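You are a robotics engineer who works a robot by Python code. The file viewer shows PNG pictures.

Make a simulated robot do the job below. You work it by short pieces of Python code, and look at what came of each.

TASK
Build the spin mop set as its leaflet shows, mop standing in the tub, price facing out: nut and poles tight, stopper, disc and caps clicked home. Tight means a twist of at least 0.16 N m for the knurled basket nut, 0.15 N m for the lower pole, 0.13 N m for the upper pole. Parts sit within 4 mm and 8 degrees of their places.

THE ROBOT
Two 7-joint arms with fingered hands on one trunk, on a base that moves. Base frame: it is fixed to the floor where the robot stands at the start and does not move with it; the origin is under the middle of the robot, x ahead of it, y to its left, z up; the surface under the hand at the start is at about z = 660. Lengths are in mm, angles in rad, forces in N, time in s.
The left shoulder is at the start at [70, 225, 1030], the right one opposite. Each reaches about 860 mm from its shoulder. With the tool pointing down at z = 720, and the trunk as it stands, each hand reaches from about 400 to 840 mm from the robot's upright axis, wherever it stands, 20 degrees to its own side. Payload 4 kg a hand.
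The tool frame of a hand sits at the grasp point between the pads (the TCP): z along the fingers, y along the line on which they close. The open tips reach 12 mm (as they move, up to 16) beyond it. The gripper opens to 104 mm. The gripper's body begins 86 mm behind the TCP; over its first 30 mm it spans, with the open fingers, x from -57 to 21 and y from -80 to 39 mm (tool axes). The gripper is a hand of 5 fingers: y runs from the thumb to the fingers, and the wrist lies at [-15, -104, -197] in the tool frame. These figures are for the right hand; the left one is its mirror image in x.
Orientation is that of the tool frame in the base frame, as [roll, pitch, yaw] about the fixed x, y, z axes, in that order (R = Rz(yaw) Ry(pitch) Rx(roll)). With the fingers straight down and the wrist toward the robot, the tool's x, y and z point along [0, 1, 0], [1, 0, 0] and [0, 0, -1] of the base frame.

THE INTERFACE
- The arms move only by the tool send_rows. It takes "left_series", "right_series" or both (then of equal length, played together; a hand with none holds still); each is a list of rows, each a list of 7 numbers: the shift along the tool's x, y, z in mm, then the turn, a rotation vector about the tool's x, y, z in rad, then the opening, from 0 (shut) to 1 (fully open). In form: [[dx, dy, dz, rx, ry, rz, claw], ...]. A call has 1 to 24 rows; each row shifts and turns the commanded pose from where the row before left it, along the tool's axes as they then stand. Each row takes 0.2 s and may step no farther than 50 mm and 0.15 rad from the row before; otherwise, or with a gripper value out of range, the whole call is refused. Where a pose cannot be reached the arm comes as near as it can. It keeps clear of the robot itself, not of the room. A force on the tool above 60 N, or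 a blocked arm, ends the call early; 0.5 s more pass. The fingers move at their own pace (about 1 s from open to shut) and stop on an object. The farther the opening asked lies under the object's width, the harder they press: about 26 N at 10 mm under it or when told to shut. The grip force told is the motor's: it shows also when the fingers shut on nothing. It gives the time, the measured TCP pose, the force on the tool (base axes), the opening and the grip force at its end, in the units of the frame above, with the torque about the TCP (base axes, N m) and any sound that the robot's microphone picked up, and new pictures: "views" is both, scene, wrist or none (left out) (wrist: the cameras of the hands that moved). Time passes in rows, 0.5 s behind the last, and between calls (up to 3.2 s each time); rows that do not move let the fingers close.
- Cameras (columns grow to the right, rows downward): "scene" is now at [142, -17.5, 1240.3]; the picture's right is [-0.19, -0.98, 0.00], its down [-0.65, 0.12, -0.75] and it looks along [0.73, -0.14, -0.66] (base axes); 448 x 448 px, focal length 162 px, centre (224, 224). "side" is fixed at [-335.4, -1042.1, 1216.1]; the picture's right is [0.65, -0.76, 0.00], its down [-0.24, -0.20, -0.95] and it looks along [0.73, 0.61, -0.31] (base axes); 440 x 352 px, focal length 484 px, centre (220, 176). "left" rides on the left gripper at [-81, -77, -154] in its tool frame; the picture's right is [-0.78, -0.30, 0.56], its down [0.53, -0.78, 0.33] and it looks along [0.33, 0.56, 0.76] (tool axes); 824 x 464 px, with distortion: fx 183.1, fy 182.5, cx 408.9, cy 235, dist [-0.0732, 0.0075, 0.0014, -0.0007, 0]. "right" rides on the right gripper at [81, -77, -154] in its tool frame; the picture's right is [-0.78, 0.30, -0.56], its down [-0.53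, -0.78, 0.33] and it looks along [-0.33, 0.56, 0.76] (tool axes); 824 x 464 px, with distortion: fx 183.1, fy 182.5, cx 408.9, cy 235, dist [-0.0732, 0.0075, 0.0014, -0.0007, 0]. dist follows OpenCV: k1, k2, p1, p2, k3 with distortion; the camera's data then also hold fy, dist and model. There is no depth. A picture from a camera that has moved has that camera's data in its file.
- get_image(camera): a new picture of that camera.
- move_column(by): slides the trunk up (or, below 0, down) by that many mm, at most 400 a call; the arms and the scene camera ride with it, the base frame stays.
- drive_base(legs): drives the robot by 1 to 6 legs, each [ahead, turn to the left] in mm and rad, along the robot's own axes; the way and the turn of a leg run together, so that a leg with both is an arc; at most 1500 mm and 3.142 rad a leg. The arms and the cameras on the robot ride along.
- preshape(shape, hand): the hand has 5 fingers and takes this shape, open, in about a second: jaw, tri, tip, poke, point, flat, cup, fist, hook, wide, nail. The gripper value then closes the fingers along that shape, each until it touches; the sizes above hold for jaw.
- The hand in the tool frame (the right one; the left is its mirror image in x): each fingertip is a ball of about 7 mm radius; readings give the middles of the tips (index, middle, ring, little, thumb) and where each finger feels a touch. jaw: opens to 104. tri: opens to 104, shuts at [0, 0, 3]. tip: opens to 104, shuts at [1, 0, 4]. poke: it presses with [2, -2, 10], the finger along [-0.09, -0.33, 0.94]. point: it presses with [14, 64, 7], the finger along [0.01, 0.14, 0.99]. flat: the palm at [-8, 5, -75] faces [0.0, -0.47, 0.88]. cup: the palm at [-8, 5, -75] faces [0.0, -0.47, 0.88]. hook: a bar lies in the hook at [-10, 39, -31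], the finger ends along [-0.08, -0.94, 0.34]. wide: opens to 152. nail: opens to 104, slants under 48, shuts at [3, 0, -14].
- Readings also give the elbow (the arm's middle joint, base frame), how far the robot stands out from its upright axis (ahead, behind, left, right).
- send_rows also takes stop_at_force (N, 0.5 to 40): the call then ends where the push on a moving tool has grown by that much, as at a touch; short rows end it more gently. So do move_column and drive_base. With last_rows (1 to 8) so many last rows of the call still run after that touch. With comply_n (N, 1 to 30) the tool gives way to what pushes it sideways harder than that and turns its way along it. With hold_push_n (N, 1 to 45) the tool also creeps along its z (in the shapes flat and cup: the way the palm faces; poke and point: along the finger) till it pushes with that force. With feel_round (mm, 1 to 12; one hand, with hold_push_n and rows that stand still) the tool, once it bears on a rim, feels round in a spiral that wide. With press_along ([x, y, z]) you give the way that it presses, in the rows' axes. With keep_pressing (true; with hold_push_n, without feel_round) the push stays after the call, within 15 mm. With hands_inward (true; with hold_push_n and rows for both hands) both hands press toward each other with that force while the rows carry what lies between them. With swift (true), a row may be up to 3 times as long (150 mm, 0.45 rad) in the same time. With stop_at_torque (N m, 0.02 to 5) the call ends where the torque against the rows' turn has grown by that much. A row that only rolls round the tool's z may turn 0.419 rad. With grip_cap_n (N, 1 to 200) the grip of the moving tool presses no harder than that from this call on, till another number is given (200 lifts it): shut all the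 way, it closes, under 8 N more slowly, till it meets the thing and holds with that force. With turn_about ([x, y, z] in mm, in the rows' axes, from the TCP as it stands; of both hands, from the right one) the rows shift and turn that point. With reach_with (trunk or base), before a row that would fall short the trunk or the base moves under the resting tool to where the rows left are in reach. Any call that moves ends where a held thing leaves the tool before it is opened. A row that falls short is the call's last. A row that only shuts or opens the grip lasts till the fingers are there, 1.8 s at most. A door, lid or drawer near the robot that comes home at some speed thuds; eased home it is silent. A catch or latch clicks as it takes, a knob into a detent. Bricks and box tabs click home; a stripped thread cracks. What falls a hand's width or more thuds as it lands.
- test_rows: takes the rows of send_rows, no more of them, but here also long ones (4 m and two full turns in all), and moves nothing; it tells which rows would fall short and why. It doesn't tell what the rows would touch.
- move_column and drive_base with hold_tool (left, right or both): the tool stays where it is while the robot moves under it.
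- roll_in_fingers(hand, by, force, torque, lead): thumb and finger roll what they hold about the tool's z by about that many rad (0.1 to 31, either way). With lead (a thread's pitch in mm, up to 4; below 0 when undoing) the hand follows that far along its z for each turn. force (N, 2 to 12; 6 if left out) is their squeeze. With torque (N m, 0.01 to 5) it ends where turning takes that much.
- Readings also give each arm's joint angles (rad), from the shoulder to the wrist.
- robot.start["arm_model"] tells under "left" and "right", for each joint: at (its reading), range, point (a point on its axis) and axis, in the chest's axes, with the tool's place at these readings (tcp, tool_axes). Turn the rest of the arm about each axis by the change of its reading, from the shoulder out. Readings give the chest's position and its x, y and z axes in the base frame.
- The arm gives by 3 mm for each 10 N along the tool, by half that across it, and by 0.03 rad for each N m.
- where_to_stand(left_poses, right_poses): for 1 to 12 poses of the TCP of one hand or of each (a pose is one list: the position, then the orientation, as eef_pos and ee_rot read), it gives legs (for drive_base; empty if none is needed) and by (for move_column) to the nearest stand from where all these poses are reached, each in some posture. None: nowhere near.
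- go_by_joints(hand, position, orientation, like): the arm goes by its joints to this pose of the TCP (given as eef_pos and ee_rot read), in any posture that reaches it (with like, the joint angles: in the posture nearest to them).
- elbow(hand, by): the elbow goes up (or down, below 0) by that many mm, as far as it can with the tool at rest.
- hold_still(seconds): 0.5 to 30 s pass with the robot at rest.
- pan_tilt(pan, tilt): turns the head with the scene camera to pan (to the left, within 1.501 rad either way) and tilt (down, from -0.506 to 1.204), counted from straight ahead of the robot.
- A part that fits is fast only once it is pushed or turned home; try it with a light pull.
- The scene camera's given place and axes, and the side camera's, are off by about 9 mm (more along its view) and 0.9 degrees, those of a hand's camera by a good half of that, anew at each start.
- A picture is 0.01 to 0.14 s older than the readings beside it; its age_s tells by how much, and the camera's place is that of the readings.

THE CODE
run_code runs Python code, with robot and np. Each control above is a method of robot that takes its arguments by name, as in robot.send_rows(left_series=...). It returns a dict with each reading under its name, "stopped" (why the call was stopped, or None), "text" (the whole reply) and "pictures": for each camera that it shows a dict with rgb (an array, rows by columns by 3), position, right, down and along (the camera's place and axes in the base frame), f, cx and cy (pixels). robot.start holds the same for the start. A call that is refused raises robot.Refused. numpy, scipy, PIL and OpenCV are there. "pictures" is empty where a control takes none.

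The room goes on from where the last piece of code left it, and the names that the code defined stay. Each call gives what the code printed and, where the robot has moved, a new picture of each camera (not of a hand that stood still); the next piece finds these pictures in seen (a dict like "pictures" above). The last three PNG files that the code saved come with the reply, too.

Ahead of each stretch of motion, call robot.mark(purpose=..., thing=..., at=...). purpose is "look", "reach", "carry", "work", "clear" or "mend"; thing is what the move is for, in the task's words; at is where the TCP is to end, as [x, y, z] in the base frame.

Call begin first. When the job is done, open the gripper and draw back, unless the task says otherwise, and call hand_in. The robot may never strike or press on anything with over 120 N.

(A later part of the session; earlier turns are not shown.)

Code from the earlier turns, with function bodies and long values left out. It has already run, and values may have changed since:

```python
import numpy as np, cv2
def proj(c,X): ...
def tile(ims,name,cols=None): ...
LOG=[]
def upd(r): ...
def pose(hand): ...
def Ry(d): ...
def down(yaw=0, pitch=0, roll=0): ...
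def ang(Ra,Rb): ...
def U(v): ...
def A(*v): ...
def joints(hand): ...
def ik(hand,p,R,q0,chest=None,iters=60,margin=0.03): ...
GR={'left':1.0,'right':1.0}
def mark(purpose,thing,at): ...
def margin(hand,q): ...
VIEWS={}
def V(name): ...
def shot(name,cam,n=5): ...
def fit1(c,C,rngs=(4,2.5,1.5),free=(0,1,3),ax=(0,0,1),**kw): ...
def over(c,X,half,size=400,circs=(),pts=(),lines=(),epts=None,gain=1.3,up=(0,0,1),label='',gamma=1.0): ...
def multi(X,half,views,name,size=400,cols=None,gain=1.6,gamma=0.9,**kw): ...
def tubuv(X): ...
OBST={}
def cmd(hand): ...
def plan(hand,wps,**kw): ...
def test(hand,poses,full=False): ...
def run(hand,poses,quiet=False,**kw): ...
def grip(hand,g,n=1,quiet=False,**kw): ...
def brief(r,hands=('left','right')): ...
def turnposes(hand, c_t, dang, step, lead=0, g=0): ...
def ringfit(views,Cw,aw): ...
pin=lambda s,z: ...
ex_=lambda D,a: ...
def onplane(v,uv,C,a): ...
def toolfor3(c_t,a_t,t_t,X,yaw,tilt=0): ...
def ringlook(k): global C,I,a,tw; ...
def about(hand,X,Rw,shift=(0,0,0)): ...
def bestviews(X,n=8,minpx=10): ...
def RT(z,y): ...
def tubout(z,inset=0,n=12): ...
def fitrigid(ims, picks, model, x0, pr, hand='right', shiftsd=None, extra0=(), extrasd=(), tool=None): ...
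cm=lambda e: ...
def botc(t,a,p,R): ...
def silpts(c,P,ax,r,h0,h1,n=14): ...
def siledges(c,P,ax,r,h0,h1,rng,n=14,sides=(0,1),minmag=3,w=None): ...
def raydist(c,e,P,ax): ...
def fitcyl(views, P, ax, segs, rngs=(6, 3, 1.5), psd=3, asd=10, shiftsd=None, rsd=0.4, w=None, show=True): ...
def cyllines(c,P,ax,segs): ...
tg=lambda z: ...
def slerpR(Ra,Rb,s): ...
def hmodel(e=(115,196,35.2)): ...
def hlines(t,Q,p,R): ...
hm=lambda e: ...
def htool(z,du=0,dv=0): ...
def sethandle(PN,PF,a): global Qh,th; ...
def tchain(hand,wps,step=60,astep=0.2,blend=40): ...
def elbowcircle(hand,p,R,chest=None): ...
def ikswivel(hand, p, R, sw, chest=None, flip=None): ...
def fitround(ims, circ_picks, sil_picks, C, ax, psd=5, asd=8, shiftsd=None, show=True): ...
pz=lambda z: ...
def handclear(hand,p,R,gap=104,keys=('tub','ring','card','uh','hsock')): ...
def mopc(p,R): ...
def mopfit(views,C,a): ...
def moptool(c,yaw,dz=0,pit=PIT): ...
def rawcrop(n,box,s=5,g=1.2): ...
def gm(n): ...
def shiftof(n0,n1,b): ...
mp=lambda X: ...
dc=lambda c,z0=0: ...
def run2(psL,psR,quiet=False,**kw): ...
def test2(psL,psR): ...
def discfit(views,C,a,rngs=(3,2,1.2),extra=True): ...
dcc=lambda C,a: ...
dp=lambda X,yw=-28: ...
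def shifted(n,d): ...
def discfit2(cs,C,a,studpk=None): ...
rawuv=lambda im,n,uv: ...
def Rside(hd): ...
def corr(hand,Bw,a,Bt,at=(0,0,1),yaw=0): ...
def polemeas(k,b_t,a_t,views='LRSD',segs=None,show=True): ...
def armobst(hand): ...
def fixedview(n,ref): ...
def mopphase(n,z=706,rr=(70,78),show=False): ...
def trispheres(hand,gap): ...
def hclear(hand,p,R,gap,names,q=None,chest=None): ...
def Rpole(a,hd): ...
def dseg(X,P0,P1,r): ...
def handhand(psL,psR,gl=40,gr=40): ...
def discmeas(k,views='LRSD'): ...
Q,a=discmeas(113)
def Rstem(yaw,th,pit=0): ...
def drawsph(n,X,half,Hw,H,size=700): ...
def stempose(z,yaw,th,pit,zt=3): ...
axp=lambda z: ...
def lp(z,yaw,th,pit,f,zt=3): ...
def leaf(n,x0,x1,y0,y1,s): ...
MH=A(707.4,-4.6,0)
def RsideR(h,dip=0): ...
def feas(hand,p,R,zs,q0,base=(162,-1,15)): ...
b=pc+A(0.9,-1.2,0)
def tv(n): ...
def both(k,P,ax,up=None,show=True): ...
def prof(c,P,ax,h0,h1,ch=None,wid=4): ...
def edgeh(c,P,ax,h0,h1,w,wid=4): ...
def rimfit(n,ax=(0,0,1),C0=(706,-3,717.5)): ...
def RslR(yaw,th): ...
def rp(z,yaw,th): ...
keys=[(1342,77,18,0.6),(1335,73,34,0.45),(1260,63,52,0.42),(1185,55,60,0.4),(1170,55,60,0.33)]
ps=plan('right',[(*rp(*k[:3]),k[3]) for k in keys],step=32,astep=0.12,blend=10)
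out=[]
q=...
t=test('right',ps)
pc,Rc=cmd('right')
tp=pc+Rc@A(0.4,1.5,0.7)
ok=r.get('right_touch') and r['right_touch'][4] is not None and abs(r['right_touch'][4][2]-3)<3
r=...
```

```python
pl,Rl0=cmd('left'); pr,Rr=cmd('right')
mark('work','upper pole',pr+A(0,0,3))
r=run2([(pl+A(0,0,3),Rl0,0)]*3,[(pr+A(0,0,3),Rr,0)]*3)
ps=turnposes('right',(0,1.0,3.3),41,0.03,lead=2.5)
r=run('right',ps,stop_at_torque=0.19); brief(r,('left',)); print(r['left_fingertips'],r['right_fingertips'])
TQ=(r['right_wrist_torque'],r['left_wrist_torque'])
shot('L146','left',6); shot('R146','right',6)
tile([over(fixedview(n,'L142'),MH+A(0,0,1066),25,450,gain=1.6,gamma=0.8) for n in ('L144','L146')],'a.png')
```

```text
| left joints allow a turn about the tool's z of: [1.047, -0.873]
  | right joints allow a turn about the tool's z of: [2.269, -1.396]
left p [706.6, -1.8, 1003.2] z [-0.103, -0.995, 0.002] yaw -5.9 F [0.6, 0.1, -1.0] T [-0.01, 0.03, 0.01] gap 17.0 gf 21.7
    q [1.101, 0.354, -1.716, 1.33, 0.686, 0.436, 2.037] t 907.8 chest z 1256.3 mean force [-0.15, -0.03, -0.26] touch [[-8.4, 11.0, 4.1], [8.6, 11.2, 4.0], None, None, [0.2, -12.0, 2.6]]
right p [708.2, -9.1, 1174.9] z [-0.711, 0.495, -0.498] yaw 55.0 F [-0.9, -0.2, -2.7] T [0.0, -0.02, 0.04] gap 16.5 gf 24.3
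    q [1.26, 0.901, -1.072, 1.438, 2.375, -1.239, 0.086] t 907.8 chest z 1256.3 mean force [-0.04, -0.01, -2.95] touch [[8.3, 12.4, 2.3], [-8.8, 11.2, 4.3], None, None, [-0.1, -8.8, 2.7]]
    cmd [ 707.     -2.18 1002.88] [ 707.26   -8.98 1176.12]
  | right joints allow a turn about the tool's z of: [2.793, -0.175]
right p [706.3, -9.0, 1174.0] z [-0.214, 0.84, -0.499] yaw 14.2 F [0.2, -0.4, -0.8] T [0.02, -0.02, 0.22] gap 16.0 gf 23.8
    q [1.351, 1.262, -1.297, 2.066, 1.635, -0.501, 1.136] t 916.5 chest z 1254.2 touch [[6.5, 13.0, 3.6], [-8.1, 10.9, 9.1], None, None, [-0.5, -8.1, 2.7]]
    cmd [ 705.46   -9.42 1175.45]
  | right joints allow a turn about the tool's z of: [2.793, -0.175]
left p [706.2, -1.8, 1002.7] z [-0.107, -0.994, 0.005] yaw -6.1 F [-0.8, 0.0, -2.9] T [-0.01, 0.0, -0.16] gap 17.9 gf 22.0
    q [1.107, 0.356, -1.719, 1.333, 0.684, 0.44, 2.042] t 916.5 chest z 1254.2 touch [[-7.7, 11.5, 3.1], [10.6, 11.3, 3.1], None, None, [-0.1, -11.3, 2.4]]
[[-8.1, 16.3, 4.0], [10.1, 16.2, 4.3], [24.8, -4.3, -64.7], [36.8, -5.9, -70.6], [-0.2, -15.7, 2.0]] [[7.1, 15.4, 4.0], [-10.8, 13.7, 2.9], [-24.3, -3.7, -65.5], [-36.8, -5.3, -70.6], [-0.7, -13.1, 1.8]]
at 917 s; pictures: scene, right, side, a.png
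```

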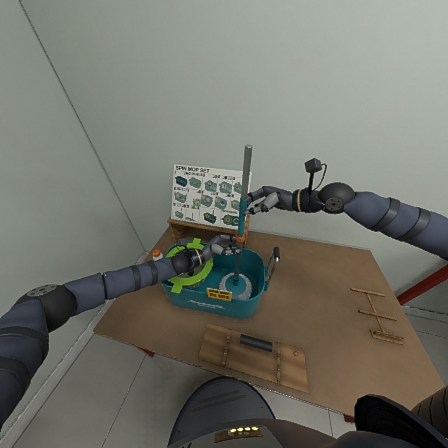

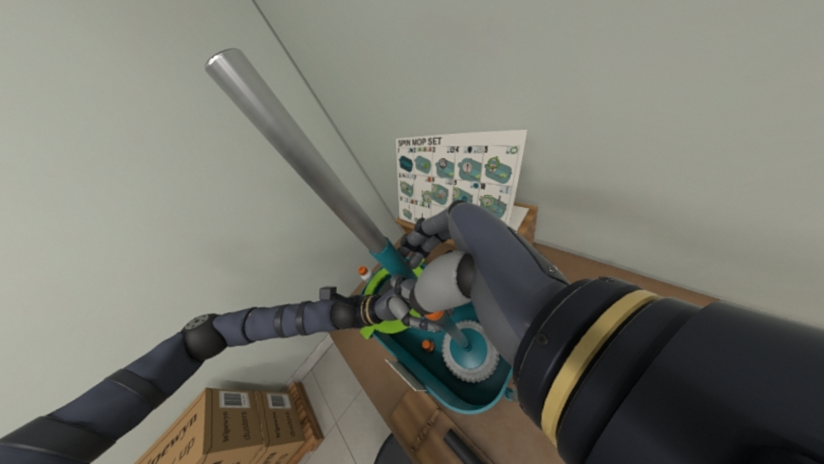

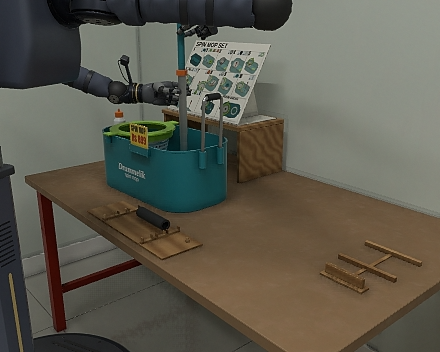

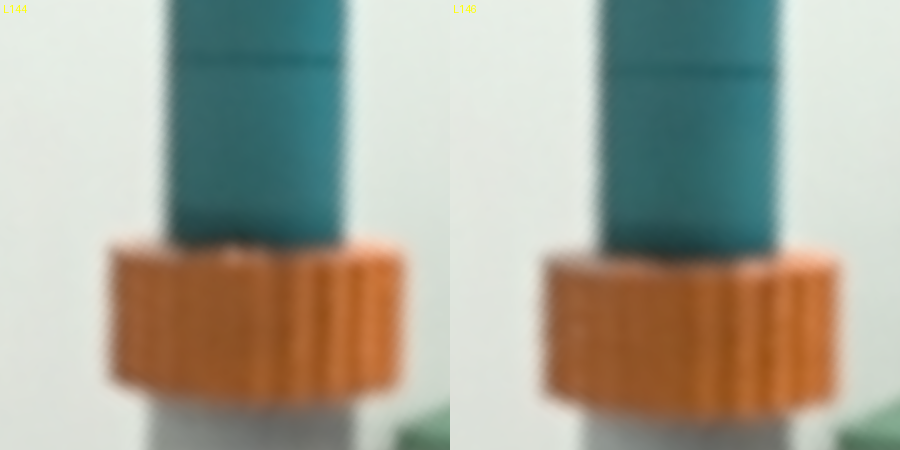

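```python
ps=turnposes('right',(0,1.5,3.5),7,0.03,lead=2.5)
r=run('right',ps+[ps[-1]]*2,stop_at_torque=0.05); brief(r,('left',)); print(r['left_fingertips'],r['right_fingertips'])
```

```text
| right joints allow a turn about the tool's z of: [2.618, -0.175]
right p [705.7, -9.1, 1175.9] z [-0.105, 0.861, -0.498] yaw 6.9 F [0.6, -2.2, -0.4] T [-0.04, -0.04, 0.03] gap 14.7 gf 23.6
    q [1.351, 1.283, -1.299, 2.159, 1.271, -0.518, 1.548] t 918.4 chest z 1254.2 mean force [0.74, -2.06, -1.17] touch [[6.9, 10.2, 4.6], [-3.8, 10.1, 10.0], None, None, [1.9, -8.1, 3.8]]
    cmd [ 705.18   -9.27 1175.49]
  | right joints allow a turn about the tool's z of: [2.618, -0.175]
left p [707.4, -1.3, 1002.8] z [-0.103, -0.995, 0.006] yaw -5.9 F [-1.3, 2.6, -2.4] T [-0.05, 0.02, 0.0] gap 18.5 gf 22.3
    q [1.105, 0.358, -1.714, 1.337, 0.688, 0.436, 2.037] t 918.4 chest z 1254.2 mean force [-1.68, 2.82, -1.96] touch [[-8.3, 11.1, 3.3], [8.3, 11.0, 2.5], None, None, [-0.6, -13.3, 2.3]]
[[-7.7, 14.7, 2.0], [8.7, 14.6, 3.6], [24.8, -4.3, -64.7], [36.8, -5.9, -70.6], [0.1, -16.9, 2.2]] [[6.4, 14.2, 2.5], [-8.4, 12.7, 2.2], [-24.3, -3.7, -65.5], [-36.8, -5.3, -70.6], [0.9, -12.3, 1.2]]
at 918 s; pictures: scene, right, side
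```

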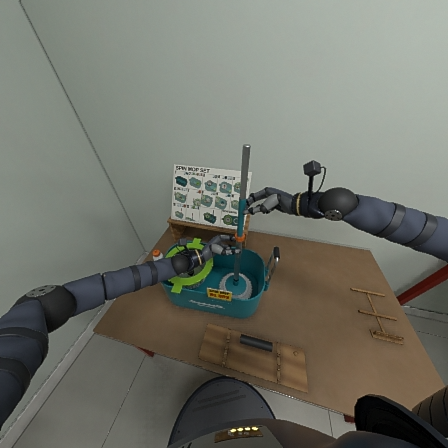

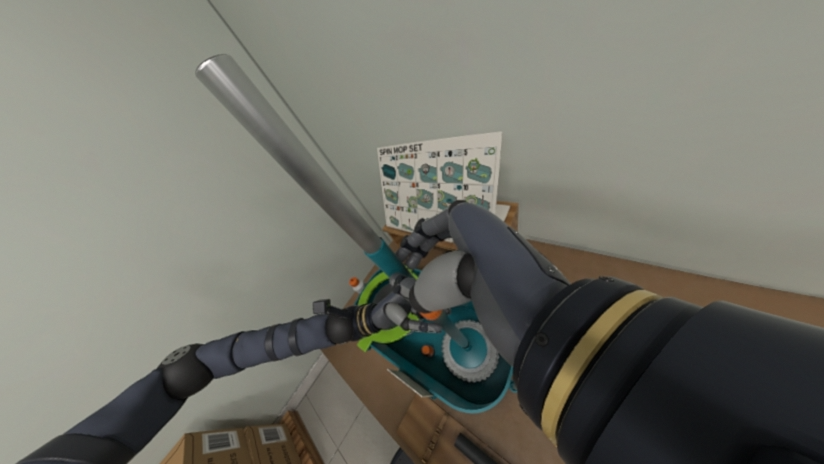

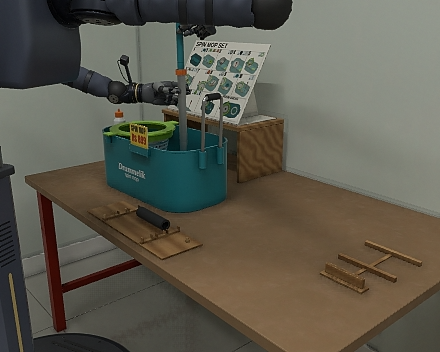

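```python
print([l for L_ in LOG[-6:] for l in L_['text'].split('\n') if 'heard' in l or 'stopp' in l])
for ch,cam in (('L','left'),('R','right'),('S','scene'),('D','side')): shot(ch+'147',cam,6)
Qb,ab=fitcyl(['S147','R147','L147','D147'],A(705,-4,1170),A(0,0,1),{'S147':[(10.2,-90,-30),(9,70,170)],'R147':[(10.2,15,40),(9,50,120)],'L147':[(10.2,-100,-25),(9,50,90)],'D147':[(10.2,-100,-30)]},rngs=(5,3,1.5),psd=4,asd=1.5)
p,R=pose('right'); print(R.T@(Qb-p),R.T@ab)
Qa,aa=fitcyl(['S147','D147','L147'],A(707,-5,1000),A(0,0,1),{'S147':[(12,-180,-50)],'D147':[(12,-130,-30)],'L147':[(12,22,42)]},rngs=(3,2,1.5),psd=2,asd=1.5)
p,R=pose('left'); print(R.T@(Qa-p))
for n in ('R146','R147','S147'): print(n,fit1(V(n),[707,-5,722,52.4],free=(0,1))[0])
tile([over(fixedview(n,'L142'),MH+A(0,0,1066),25,450,gain=1.6,gamma=0.8) for n in ('L146','L147')]+[over(V(n),A(707,-5,720),100,450,gain=1.9,gamma=0.8) for n in ('R146','R147')],'a.png')
```

```text
[]
cyl [ 704.61   -3.03 1170.  ] [-0.005, 0.007, 1.0] sd [0.56 1.01 0.08 0.09] shifts [[0.4, 3.1, -0.0, -0.3], [-0.3, -0.4, 0.0, 1.8], [0.3, 0.1, 0.0, -0.1], [-0.9, 0.9, -0.0, -0.1]] {('S147', 0): (28, 0.11), ('S147', 1): (28, 0.11), ('R147', 0): (20, 0.36), ('R147', 1): (22, 0.16), ('L147', 0): (28, 0.05), ('L147', 1): (23, 0.1), ('D147', 0): (28, 0.12)}
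[-2.05 -0.34  8.27] [ 0.87 -0.01 -0.49]
cyl [ 706.36   -4.03 1000.  ] [-0.016, -0.003, 1.0] sd [1.   1.21 0.52 0.48] shifts [[-0.1, 0.9, 0.0, 0.1], [-1.2, 1.2, -0.0, 0.1], [0.0, -0.0, 0.0, -0.2]] {('S147', 0): (26, 0.23), ('D147', 0): (27, 0.18), ('L147', 0): (27, 0.14)}
[ 2.82 -0.76  2.81]
R146 [707.1   -4.47 722.    52.4 ]
R147 [706.53  -3.94 722.    52.4 ]
S147 [706.36  -4.67 722.    52.4 ]
at 918 s; pictures: a.png
```

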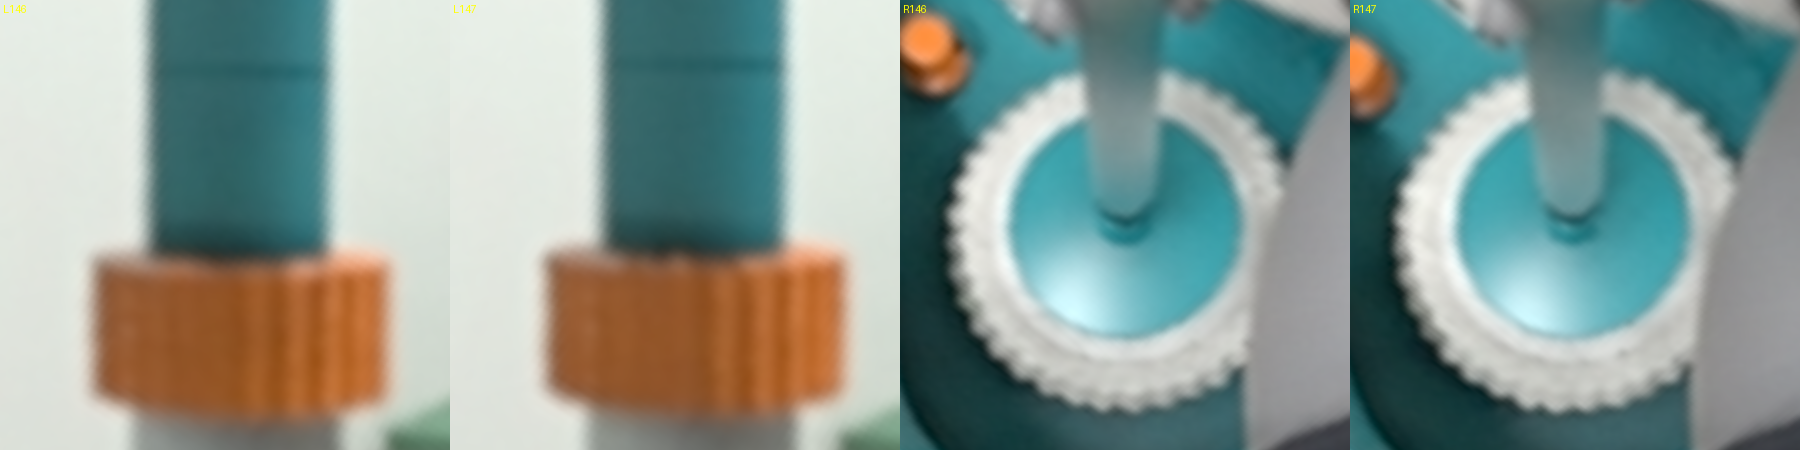

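```python
pr,Rr=cmd('right')
mark('work','upper pole',pr)
r=grip('right',0.31,1,quiet=True)
shot('L148','left',6); shot('R148','right',6); shot('S148','scene',6); shot('D148','side',6)
def upfit(k,z=1170):
    k=str(k); return fitcyl(['S'+k,'R'+k,'L'+k,'D'+k],A(706,-6,z),A(0,0,1),{'S'+k:[(10.2,-90,-30),(9,70,170)],'R'+k:[(9,50,120)],'L'+k:[(10.2,-100,-25),(9,50,90)],'D'+k:[(10.2,-100,-30)]},rngs=(5,3,1.5),psd=4,asd=1.5)
Qb,ab=upfit(148)
p,R=pose('right'); pc,Rc=cmd('right')
ps=[]
for yaw in (11,18,25,32,38,42):
    R_=RslR(yaw,60); ps.append((Qb-R_@A(0,0.8,2.8)+(pc-p)*0.5,R_,0.31))
r=run('right',ps)
shot('L149','left',6); shot('R149','right',6); shot('S149','scene',6); shot('D149','side',6)
Qb,ab=upfit(149); p,R=pose('right'); d=R.T@(Qb-p); print(d,'perp',d@A(0.5,0,0.866),r['right_fingertips'])
```

```text
cyl [ 705.25   -5.44 1170.  ] [0.002, -0.008, 1.0] sd [0.56 1.   0.09 0.1 ] shifts [[0.3, 0.9, 0.0, -0.3], [-0.1, -0.0, -0.0, 0.4], [0.0, 0.1, 0.0, -0.3], [0.4, -0.4, -0.0, 0.0]] {('S148', 0): (28, 0.12), ('S148', 1): (28, 0.09), ('R148', 0): (28, 0.08), ('L148', 0): (27, 0.06), ('L148', 1): (24, 0.11), ('D148', 0): (28, 0.1)}
  | right joints allow a turn about the tool's z of: [2.443, -1.745]
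right p [708.7, -8.9, 1171.7] z [-0.576, 0.644, -0.503] yaw 41.8 F [-0.6, -0.1, -0.4] T [0.0, 0.01, -0.01] gap 30.3 gf 0.1
    q [1.292, 1.056, -1.171, 1.658, 2.34, -0.937, 0.239] t 921.6 chest z 1249.6
    cmd [ 706.54   -8.09 1171.34]
cyl [ 705.16   -4.66 1170.  ] [-0.006, -0.002, 1.0] sd [0.85 1.37 0.09 0.1 ] shifts [[0.3, 1.3, 0.0, -0.3], [0.5, 0.1, 0.0, -0.3], [-0.6, -0.2, -0.0, -0.2], [-0.2, 0.2, -0.0, -0.1]] {('S149', 0): (27, 0.13), ('S149', 1): (28, 0.16), ('R149', 0): (28, 0.04), ('L149', 0): (28, 0.05), ('L149', 1): (24, 0.11), ('D149', 0): (28, 0.11)}
[1.3  0.19 5.62] perp 5.523502675547585 [[8.9, 22.5, 4.1], [-8.8, 22.6, 4.2], [-25.1, -7.1, -55.5], [-36.3, -7.6, -62.5], [0.2, -24.6, 2.8]]
at 922 s; pictures: scene, right, side
```

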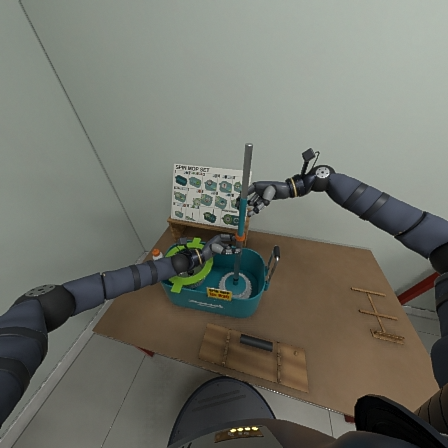

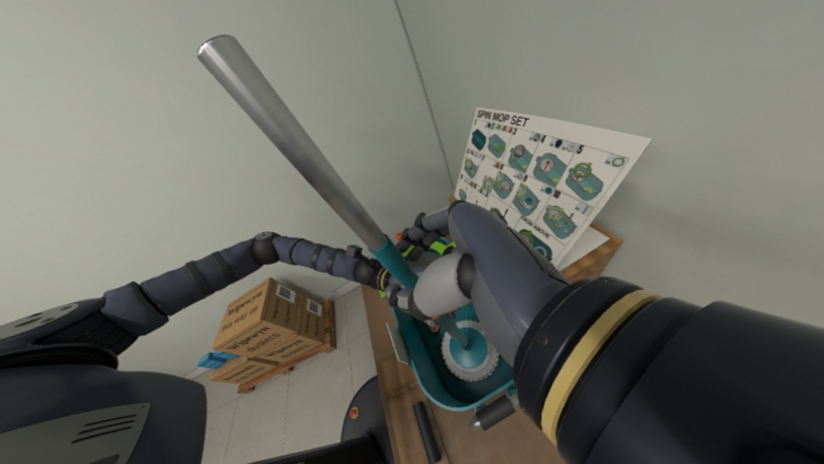

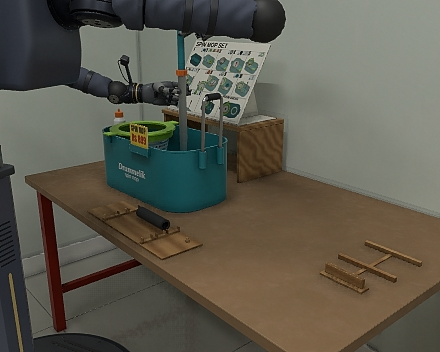

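```python
pc,Rc=cmd('right'); n_=A(0.5,0,0.866); tp=pc+Rc@(n_*2.0+A(0,-0.3,0))
r=run('right',[(tp,Rc,0.24),(tp,Rc,0)],grip_cap_n=8,quiet=True)
r=grip('right',0,2); print(r['right_fingertips'])
T=[t for t in r['right_touch'] if t is not None]; print([round(float(A(*t)@n_),1) for t in T])
```

```text
| right joints allow a turn about the tool's z of: [2.443, -1.745]
right p [706.3, -7.3, 1171.3] z [-0.576, 0.644, -0.503] yaw 41.8 F [1.2, -0.1, -0.3] T [-0.01, -0.01, -0.04] gap 17.0 gf 8.2
    q [1.29, 1.058, -1.171, 1.667, 2.339, -0.932, 0.243] t 923.8 chest z 1249.6 mean force [0.66, 0.8, -0.04] touch [[8.5, 11.3, 2.4], [-7.4, 10.9, 4.9], None, None, [0.1, -10.3, 2.7]]
    cmd [ 705.37   -6.94 1171.32]
[[8.6, 15.2, 4.1], [-9.7, 16.3, 3.9], [-25.1, -5.9, -63.6], [-35.5, -7.9, -68.7], [-0.2, -15.4, 3.0]]
[6.3, 0.5, 2.4]
at 924 s; pictures: scene, right, side
```

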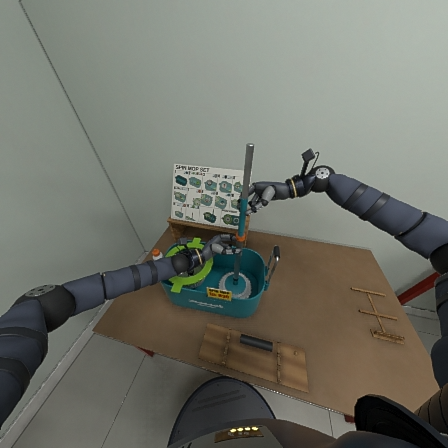

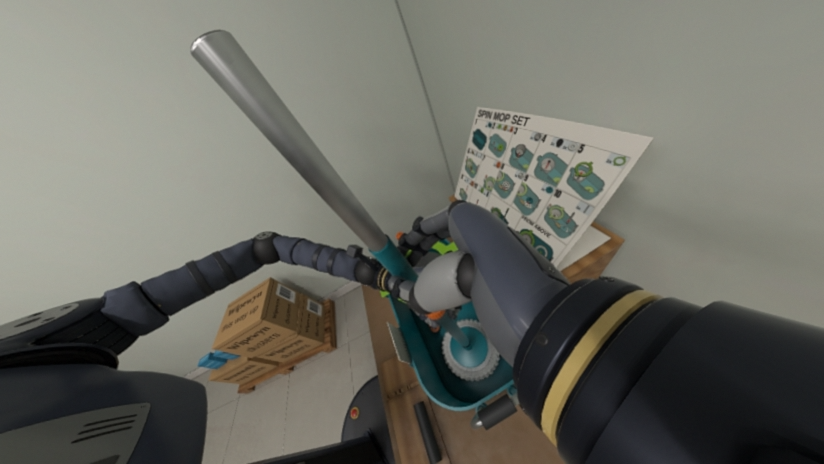

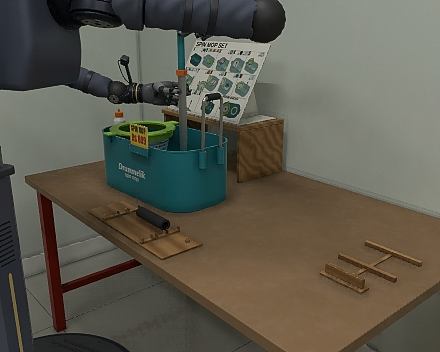

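```python
r=grip('right',0,3,grip_cap_n=25,quiet=True); print(r['right_wrist_torque'],r['left_wrist_torque'])
ps=turnposes('right',(0,1.0,3.2),33,0.03,lead=1.5)
r=run('right',ps,stop_at_torque=0.2); brief(r,('left',)); print(r['left_fingertips'],r['right_fingertips'])
TQ2=(r['right_wrist_torque'],r['left_wrist_torque'])
r=grip('right',0.34,1); brief(r,('left',))
```

```text
[0.02, -0.01, -0.01] [0.01, 0.01, 0.04]
  | right joints allow a turn about the tool's z of: [2.967, -2.443]
  | stopped in row 11 (right hand): the torque grew by the amount asked; the commanded pose is now the measured one
right p [705.0, -7.6, 1171.2] z [-0.381, 0.779, -0.498] yaw 25.9 F [0.8, -0.8, 0.5] T [-0.06, -0.04, 0.19] gap 14.3 gf 24.8
    q [1.323, 1.197, -1.251, 1.911, 2.084, -0.625, 0.618] t 929.1 chest z 1249.6 touch [[8.2, 11.2, 2.8], [-8.6, 12.5, 4.9], None, None, [-1.1, -8.5, 2.3]]
    cmd [ 705.    -7.6 1171.2]
  | right joints allow a turn about the tool's z of: [2.967, -2.443]
  | stopped in row 11 (right hand): the torque grew by the amount asked; the commanded pose is now the measured one
left p [707.3, -3.4, 1001.1] z [-0.114, -0.993, 0.001] yaw -6.5 F [-0.9, 0.3, -3.8] T [0.0, 0.04, -0.18] gap 18.4 gf 21.9
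    q [1.119, 0.354, -1.726, 1.337, 0.684, 0.44, 2.054] t 929.1 chest z 1249.6 touch [[-7.8, 11.6, 2.4], [10.4, 12.5, 2.6], None, None, [0.6, -12.0, 2.6]]
[[-7.2, 16.4, 3.4], [9.1, 16.4, 3.6], [24.8, -4.3, -64.7], [36.8, -5.9, -70.6], [0.6, -16.8, 2.6]] [[8.6, 15.2, 4.1], [-9.8, 15.9, 3.6], [-24.5, -3.7, -66.0], [-37.3, -5.2, -71.0], [-1.0, -13.2, 2.0]]
  | right joints allow a turn about the tool's z of: [2.967, -2.443]
right p [705.0, -8.9, 1171.1] z [-0.374, 0.782, -0.498] yaw 25.5 F [0.0, -0.4, -0.6] T [0.04, 0.0, 0.0] gap 34.0 gf 0.1
    q [1.325, 1.201, -1.253, 1.916, 2.077, -0.62, 0.627] t 930.6 chest z 1249.6 mean force [0.08, 0.07, -0.4]
    cmd [ 705.     -8.42 1171.14]
  | right joints allow a turn about the tool's z of: [2.967, -2.443]
left p [706.9, -3.3, 1001.0] z [-0.111, -0.994, 0.004] yaw -6.4 F [0.0, -0.1, -3.4] T [0.04, -0.01, 0.01] gap 18.4 gf 22.3
    q [1.114, 0.358, -1.719, 1.342, 0.686, 0.431, 2.044] t 930.6 chest z 1249.6 mean force [-0.52, 0.14, -2.77] touch [[-9.2, 11.2, 2.7], [9.8, 13.0, 3.4], None, None, [0.2, -12.8, 1.7]]
at 931 s; pictures: scene, right, side
```

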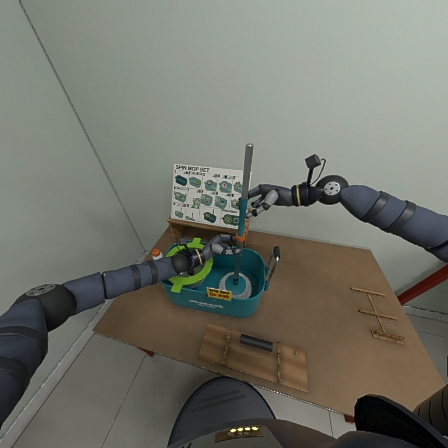

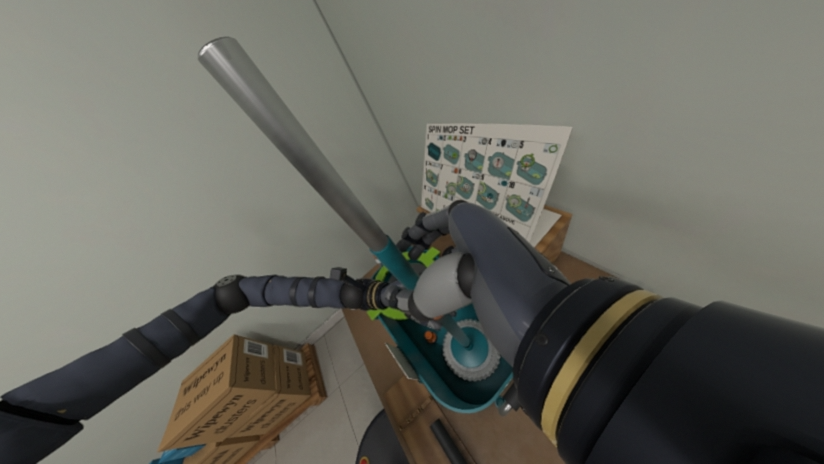

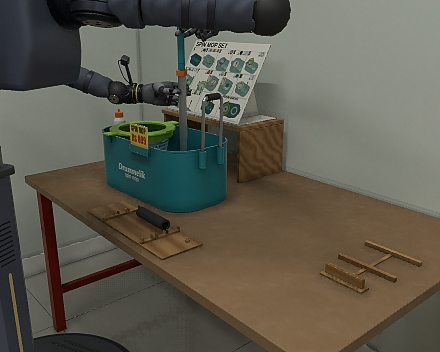

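```python
GC=A(875,400,675)
bv=bestviews(GC,40); print(bv)
vs=[b[0] for b in bv[:24]]
ims=multi(GC,110,vs,'a.png',size=300,cols=6,gain=1.6)
```

```text
[('R91', np.float64(1.26)), ('L4', np.float64(0.73)), ('R52', np.float64(0.69)), ('R51', np.float64(0.68)), ('R50', np.float64(0.68)), ('R49', np.float64(0.67)), ('R48', np.float64(0.65)), ('R53', np.float64(0.62)), ('L3', np.float64(0.6)), ('L13', np.float64(0.59)), ('L11', np.float64(0.58)), ('R97', np.float64(0.58)), ('R101', np.float64(0.58)), ('R96', np.float64(0.58)), ('R94', np.float64(0.58)), ('R95', np.float64(0.58)), ('R99', np.float64(0.58)), ('R100', np.float64(0.58)), ('R102', np.float64(0.58)), ('R88', np.float64(0.58)), ('R92', np.float64(0.57)), ('L117', np.float64(0.56)), ('R29', np.float64(0.56)), ('L116', np.float64(0.55)), ('L123', np.float64(0.55)), ('L122', np.float64(0.55)), ('L121', np.float64(0.55)), ('L120', np.float64(0.55)), ('L118', np.float64(0.55)), ('L119', np.float64(0.55)), ('L10', np.float64(0.55)), ('R36', np.float64(0.53)), ('R58', np.float64(0.53)), ('R35', np.float64(0.53)), ('R38', np.float64(0.53)), ('L115', np.float64(0.53)), ('R37', np.float64(0.53)), ('R34', np.float64(0.52)), ('L95', np.float64(0.52)), ('L96', np.float64(0.51))]
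at 931 s; pictures: a.png
```

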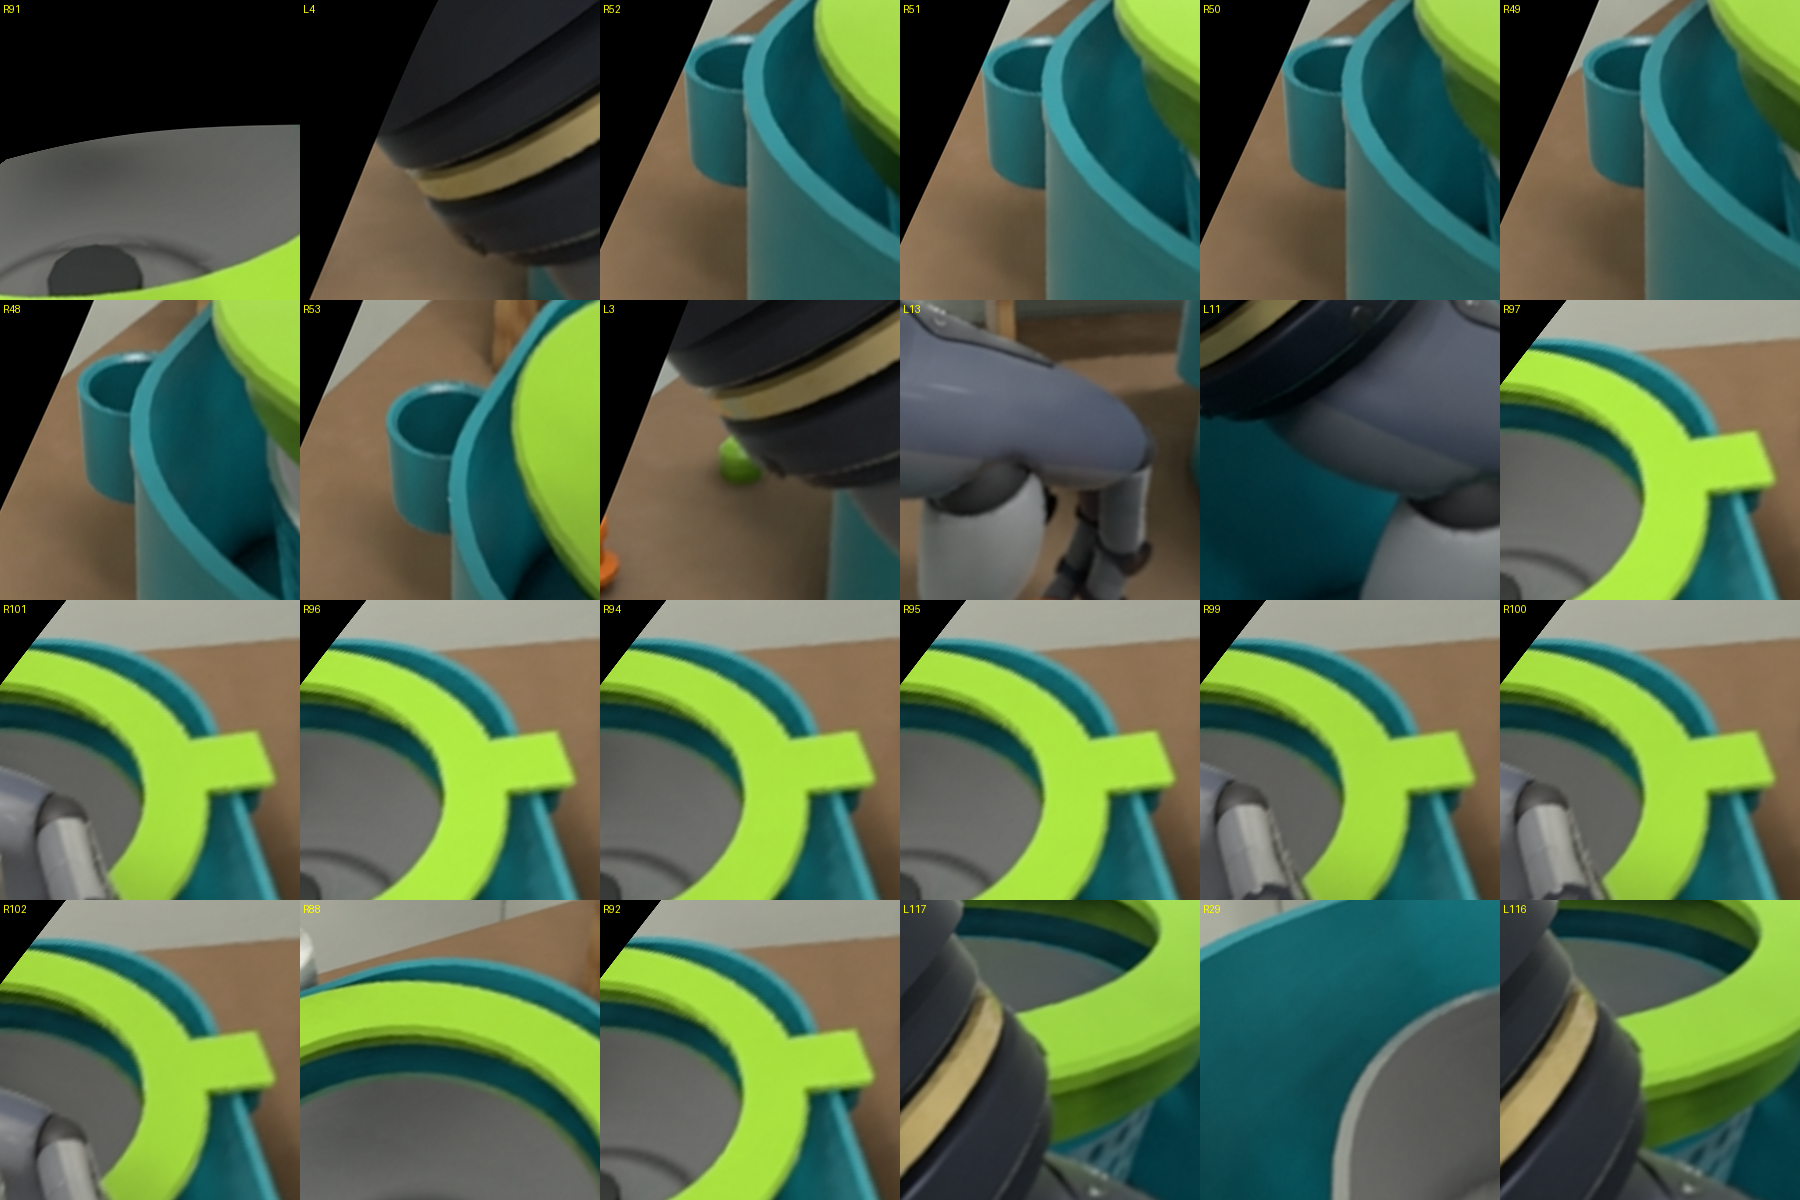

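```python
cand=[]
for n in VIEWS:
    c=V(n); uv=proj(c,GC)[0]; H,W=c['rgb'].shape[:2]
    if not(0<uv[0]<W and 0<uv[1]<H): continue
    d=GC-c['position']; th=np.degrees(np.arccos(U(d)@c['along']))
    if th>80: continue
    pts=c['position']+np.linspace(0.05,0.97,60)[:,None]*d
    tv_=tubuv(pts); inside=(np.abs(tv_[:,0])<125)&(np.abs(tv_[:,1])<232)&(pts[:,2]<850)
    if inside.any(): continue
    cand.append((round(float(np.linalg.norm(d))),n))
cand.sort(); print(cand)
vs=[c_[1] for c_ in cand[:24]]
ims=multi(GC,130,vs,'a.png',size=300,cols=6,gain=1.6)
```

```text
[(334, 'L13'), (370, 'L12'), (431, 'R64'), (435, 'R76'), (437, 'L92'), (437, 'R77'), (450, 'R63'), (456, 'L93'), (459, 'R53'), (465, 'R75'), (476, 'L8'), (497, 'L7'), (502, 'R62'), (519, 'L3'), (568, 'L16'), (614, 'R61'), (620, 'L77'), (621, 'L75'), (621, 'L76'), (630, 'L54'), (631, 'L63'), (631, 'L64'), (631, 'L65'), (631, 'L68'), (631, 'L69'), (631, 'L70'), (631, 'L71'), (631, 'L72'), (632, 'L74'), (633, 'L62'), (644, 'L20'), (644, 'L21'), (644, 'L22'), (644, 'L23'), (644, 'L24'), (645, 'L17'), (645, 'L25'), (692, 'L1'), (704, 'L28'), (704, 'L30'), (704, 'L33'), (704, 'L35'), (704, 'L36'), (704, 'L38'), (704, 'L40'), (704, 'L41'), (704, 'L44'), (704, 'L45'), (704, 'L46'), (704, 'L47'), (704, 'L48'), (704, 'L49'), (704, 'L50'), (704, 'L51'), (704, 'L52'), (704, 'L53'), (705, 'L34'), (726, 'L57'), (726, 'L58'), (726, 'L59'), (726, 'L61'), (748, 'L78'), (748, 'L89')]
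at 931 s; pictures: a.png
```

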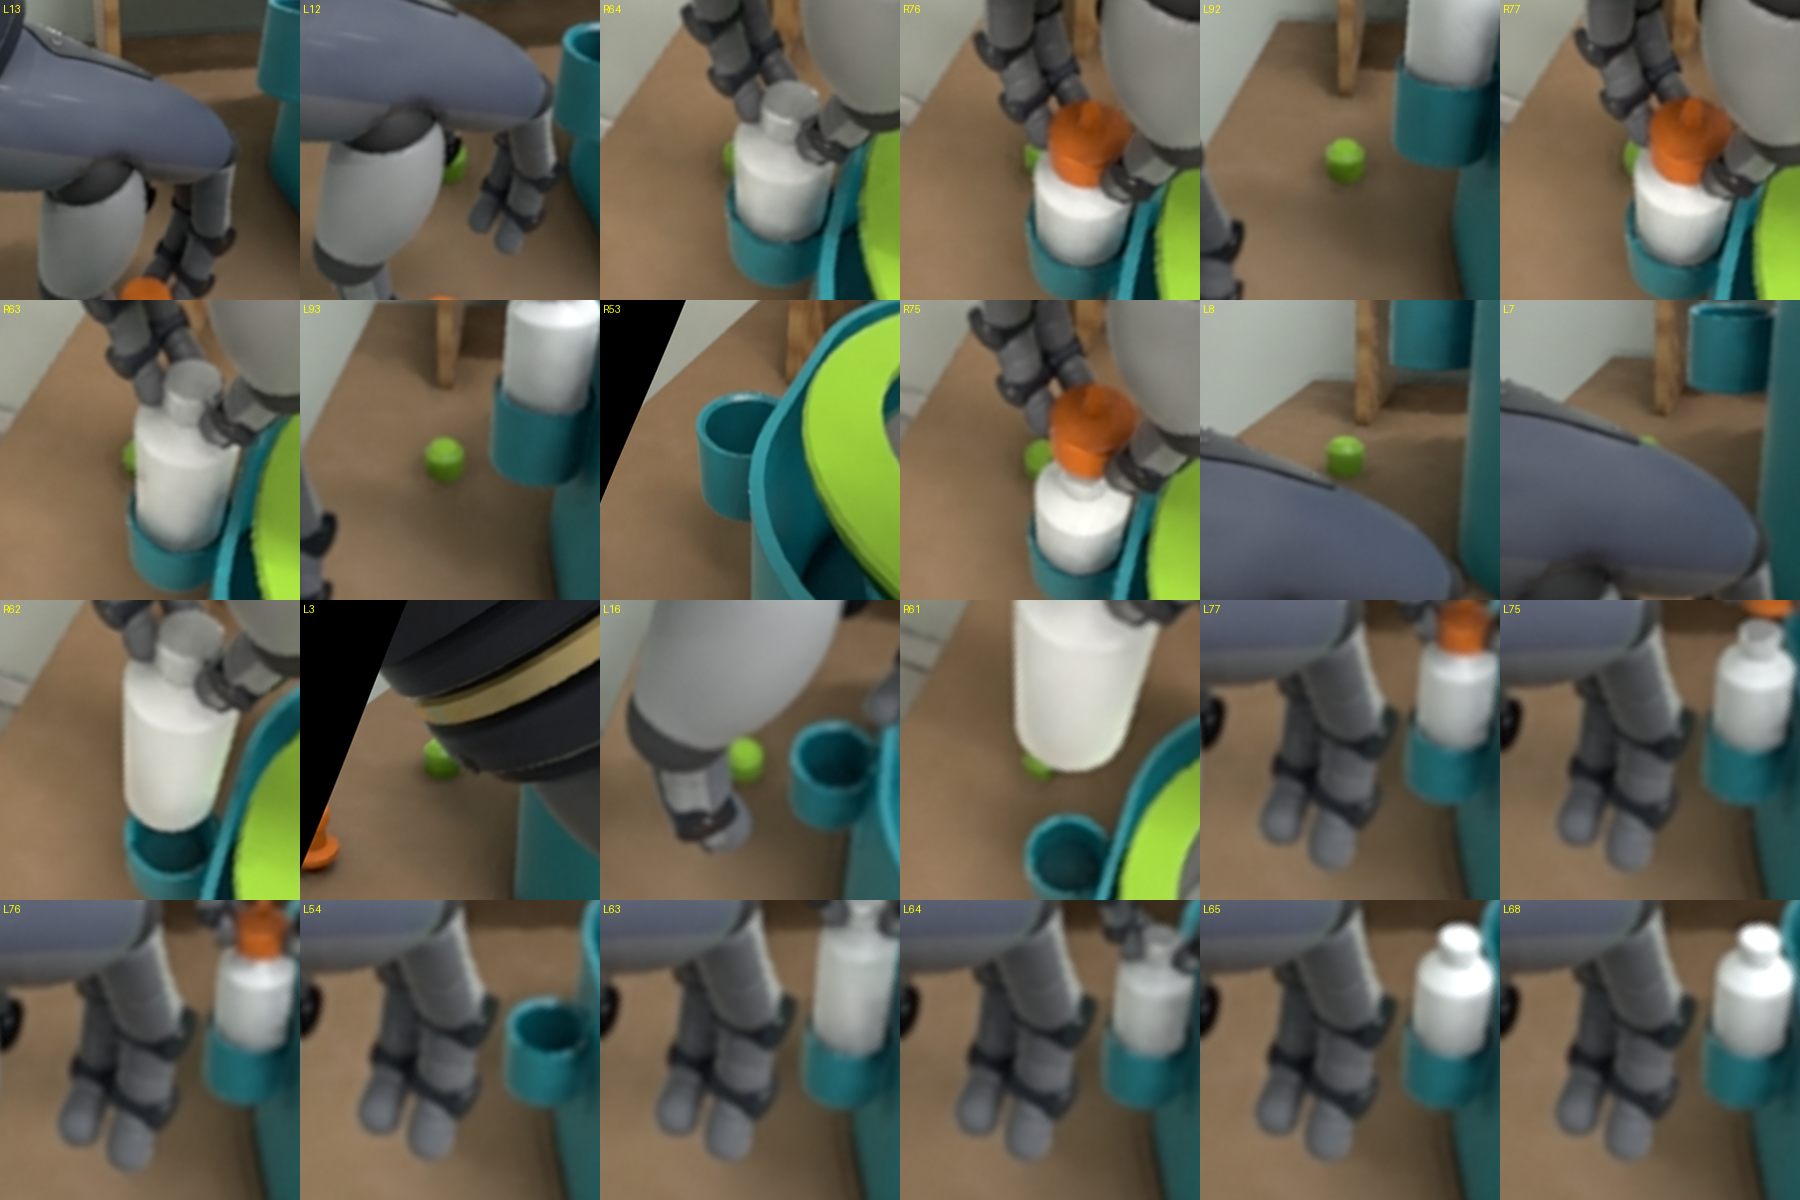

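```python
import inspect
print(list(OBST.keys()) if isinstance(OBST,dict) else type(OBST))
print(pose('left'),pose('right'))
```

```text
['tub', 'table', 'stand', 'leaflet', 'poles', 'plate', 'holder', 'ring', 'hsock', 'handle', 'card', 'bottle', 'uh', 'collar', 'mop', 'lpole', 'upole', 'larm']
(array([ 706.9,   -3.3, 1001. ]), array([[-0.  ,  0.99, -0.11],
       [-0.  , -0.11, -0.99],
       [-1.  , -0.  ,  0.  ]])) (array([ 705. ,   -8.9, 1171.1]), array([[-0.21,  0.9 , -0.37],
       [ 0.45,  0.43,  0.78],
       [ 0.87, -0.  , -0.5 ]]))
at 931 s; pictures: none, as the robot has not moved
```

```python
from PIL import Image
ims=[]
for nm,cam in [('S150','scene'),('D150','side'),('L150','left'),('R150','right')]:
    c=shot(nm,cam)
print(type(V['S150']), V['S150'].keys())
def rgbof(n): return np.clip(V[n]['rgb'],0,255).astype(np.uint8)
a=Image.fromarray(rgbof('S150')).resize((896,896),Image.BICUBIC); a.save('a.png')
b=Image.fromarray(rgbof('D150')).resize((1100,880),Image.BICUBIC); b.save('b.png')
c=Image.fromarray(np.vstack([rgbof('L150'),rgbof('R150')])); c.save('c.png')
```

```text
Traceback (most recent call last):
  File "code296", line 6, in <module>
    print(type(V['S150']), V['S150'].keys())
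               ~^^^^^^^^
TypeError: 'function' object is not subscriptable
at 931 s; pictures: none, as the robot has not moved
```

```python
print(V('S150').keys())
def rgbof(n): return np.clip(V(n)['rgb'],0,255).astype(np.uint8)
a=Image.fromarray(rgbof('S150')).resize((896,896),Image.BICUBIC); a.save('a.png')
b=Image.fromarray(rgbof('D150')).resize((1100,880),Image.BICUBIC); b.save('b.png')
c=Image.fromarray(np.vstack([rgbof('L150'),rgbof('R150')])); c.save('c.png')
```

```text
dict_keys(['position', 'right', 'down', 'along', 'f', 'cx', 'cy', 'age_s', 'rgb', 'cam', 'tool', 'own', 'raw', 'name'])
at 931 s; pictures: a.png, b.png, c.png
```

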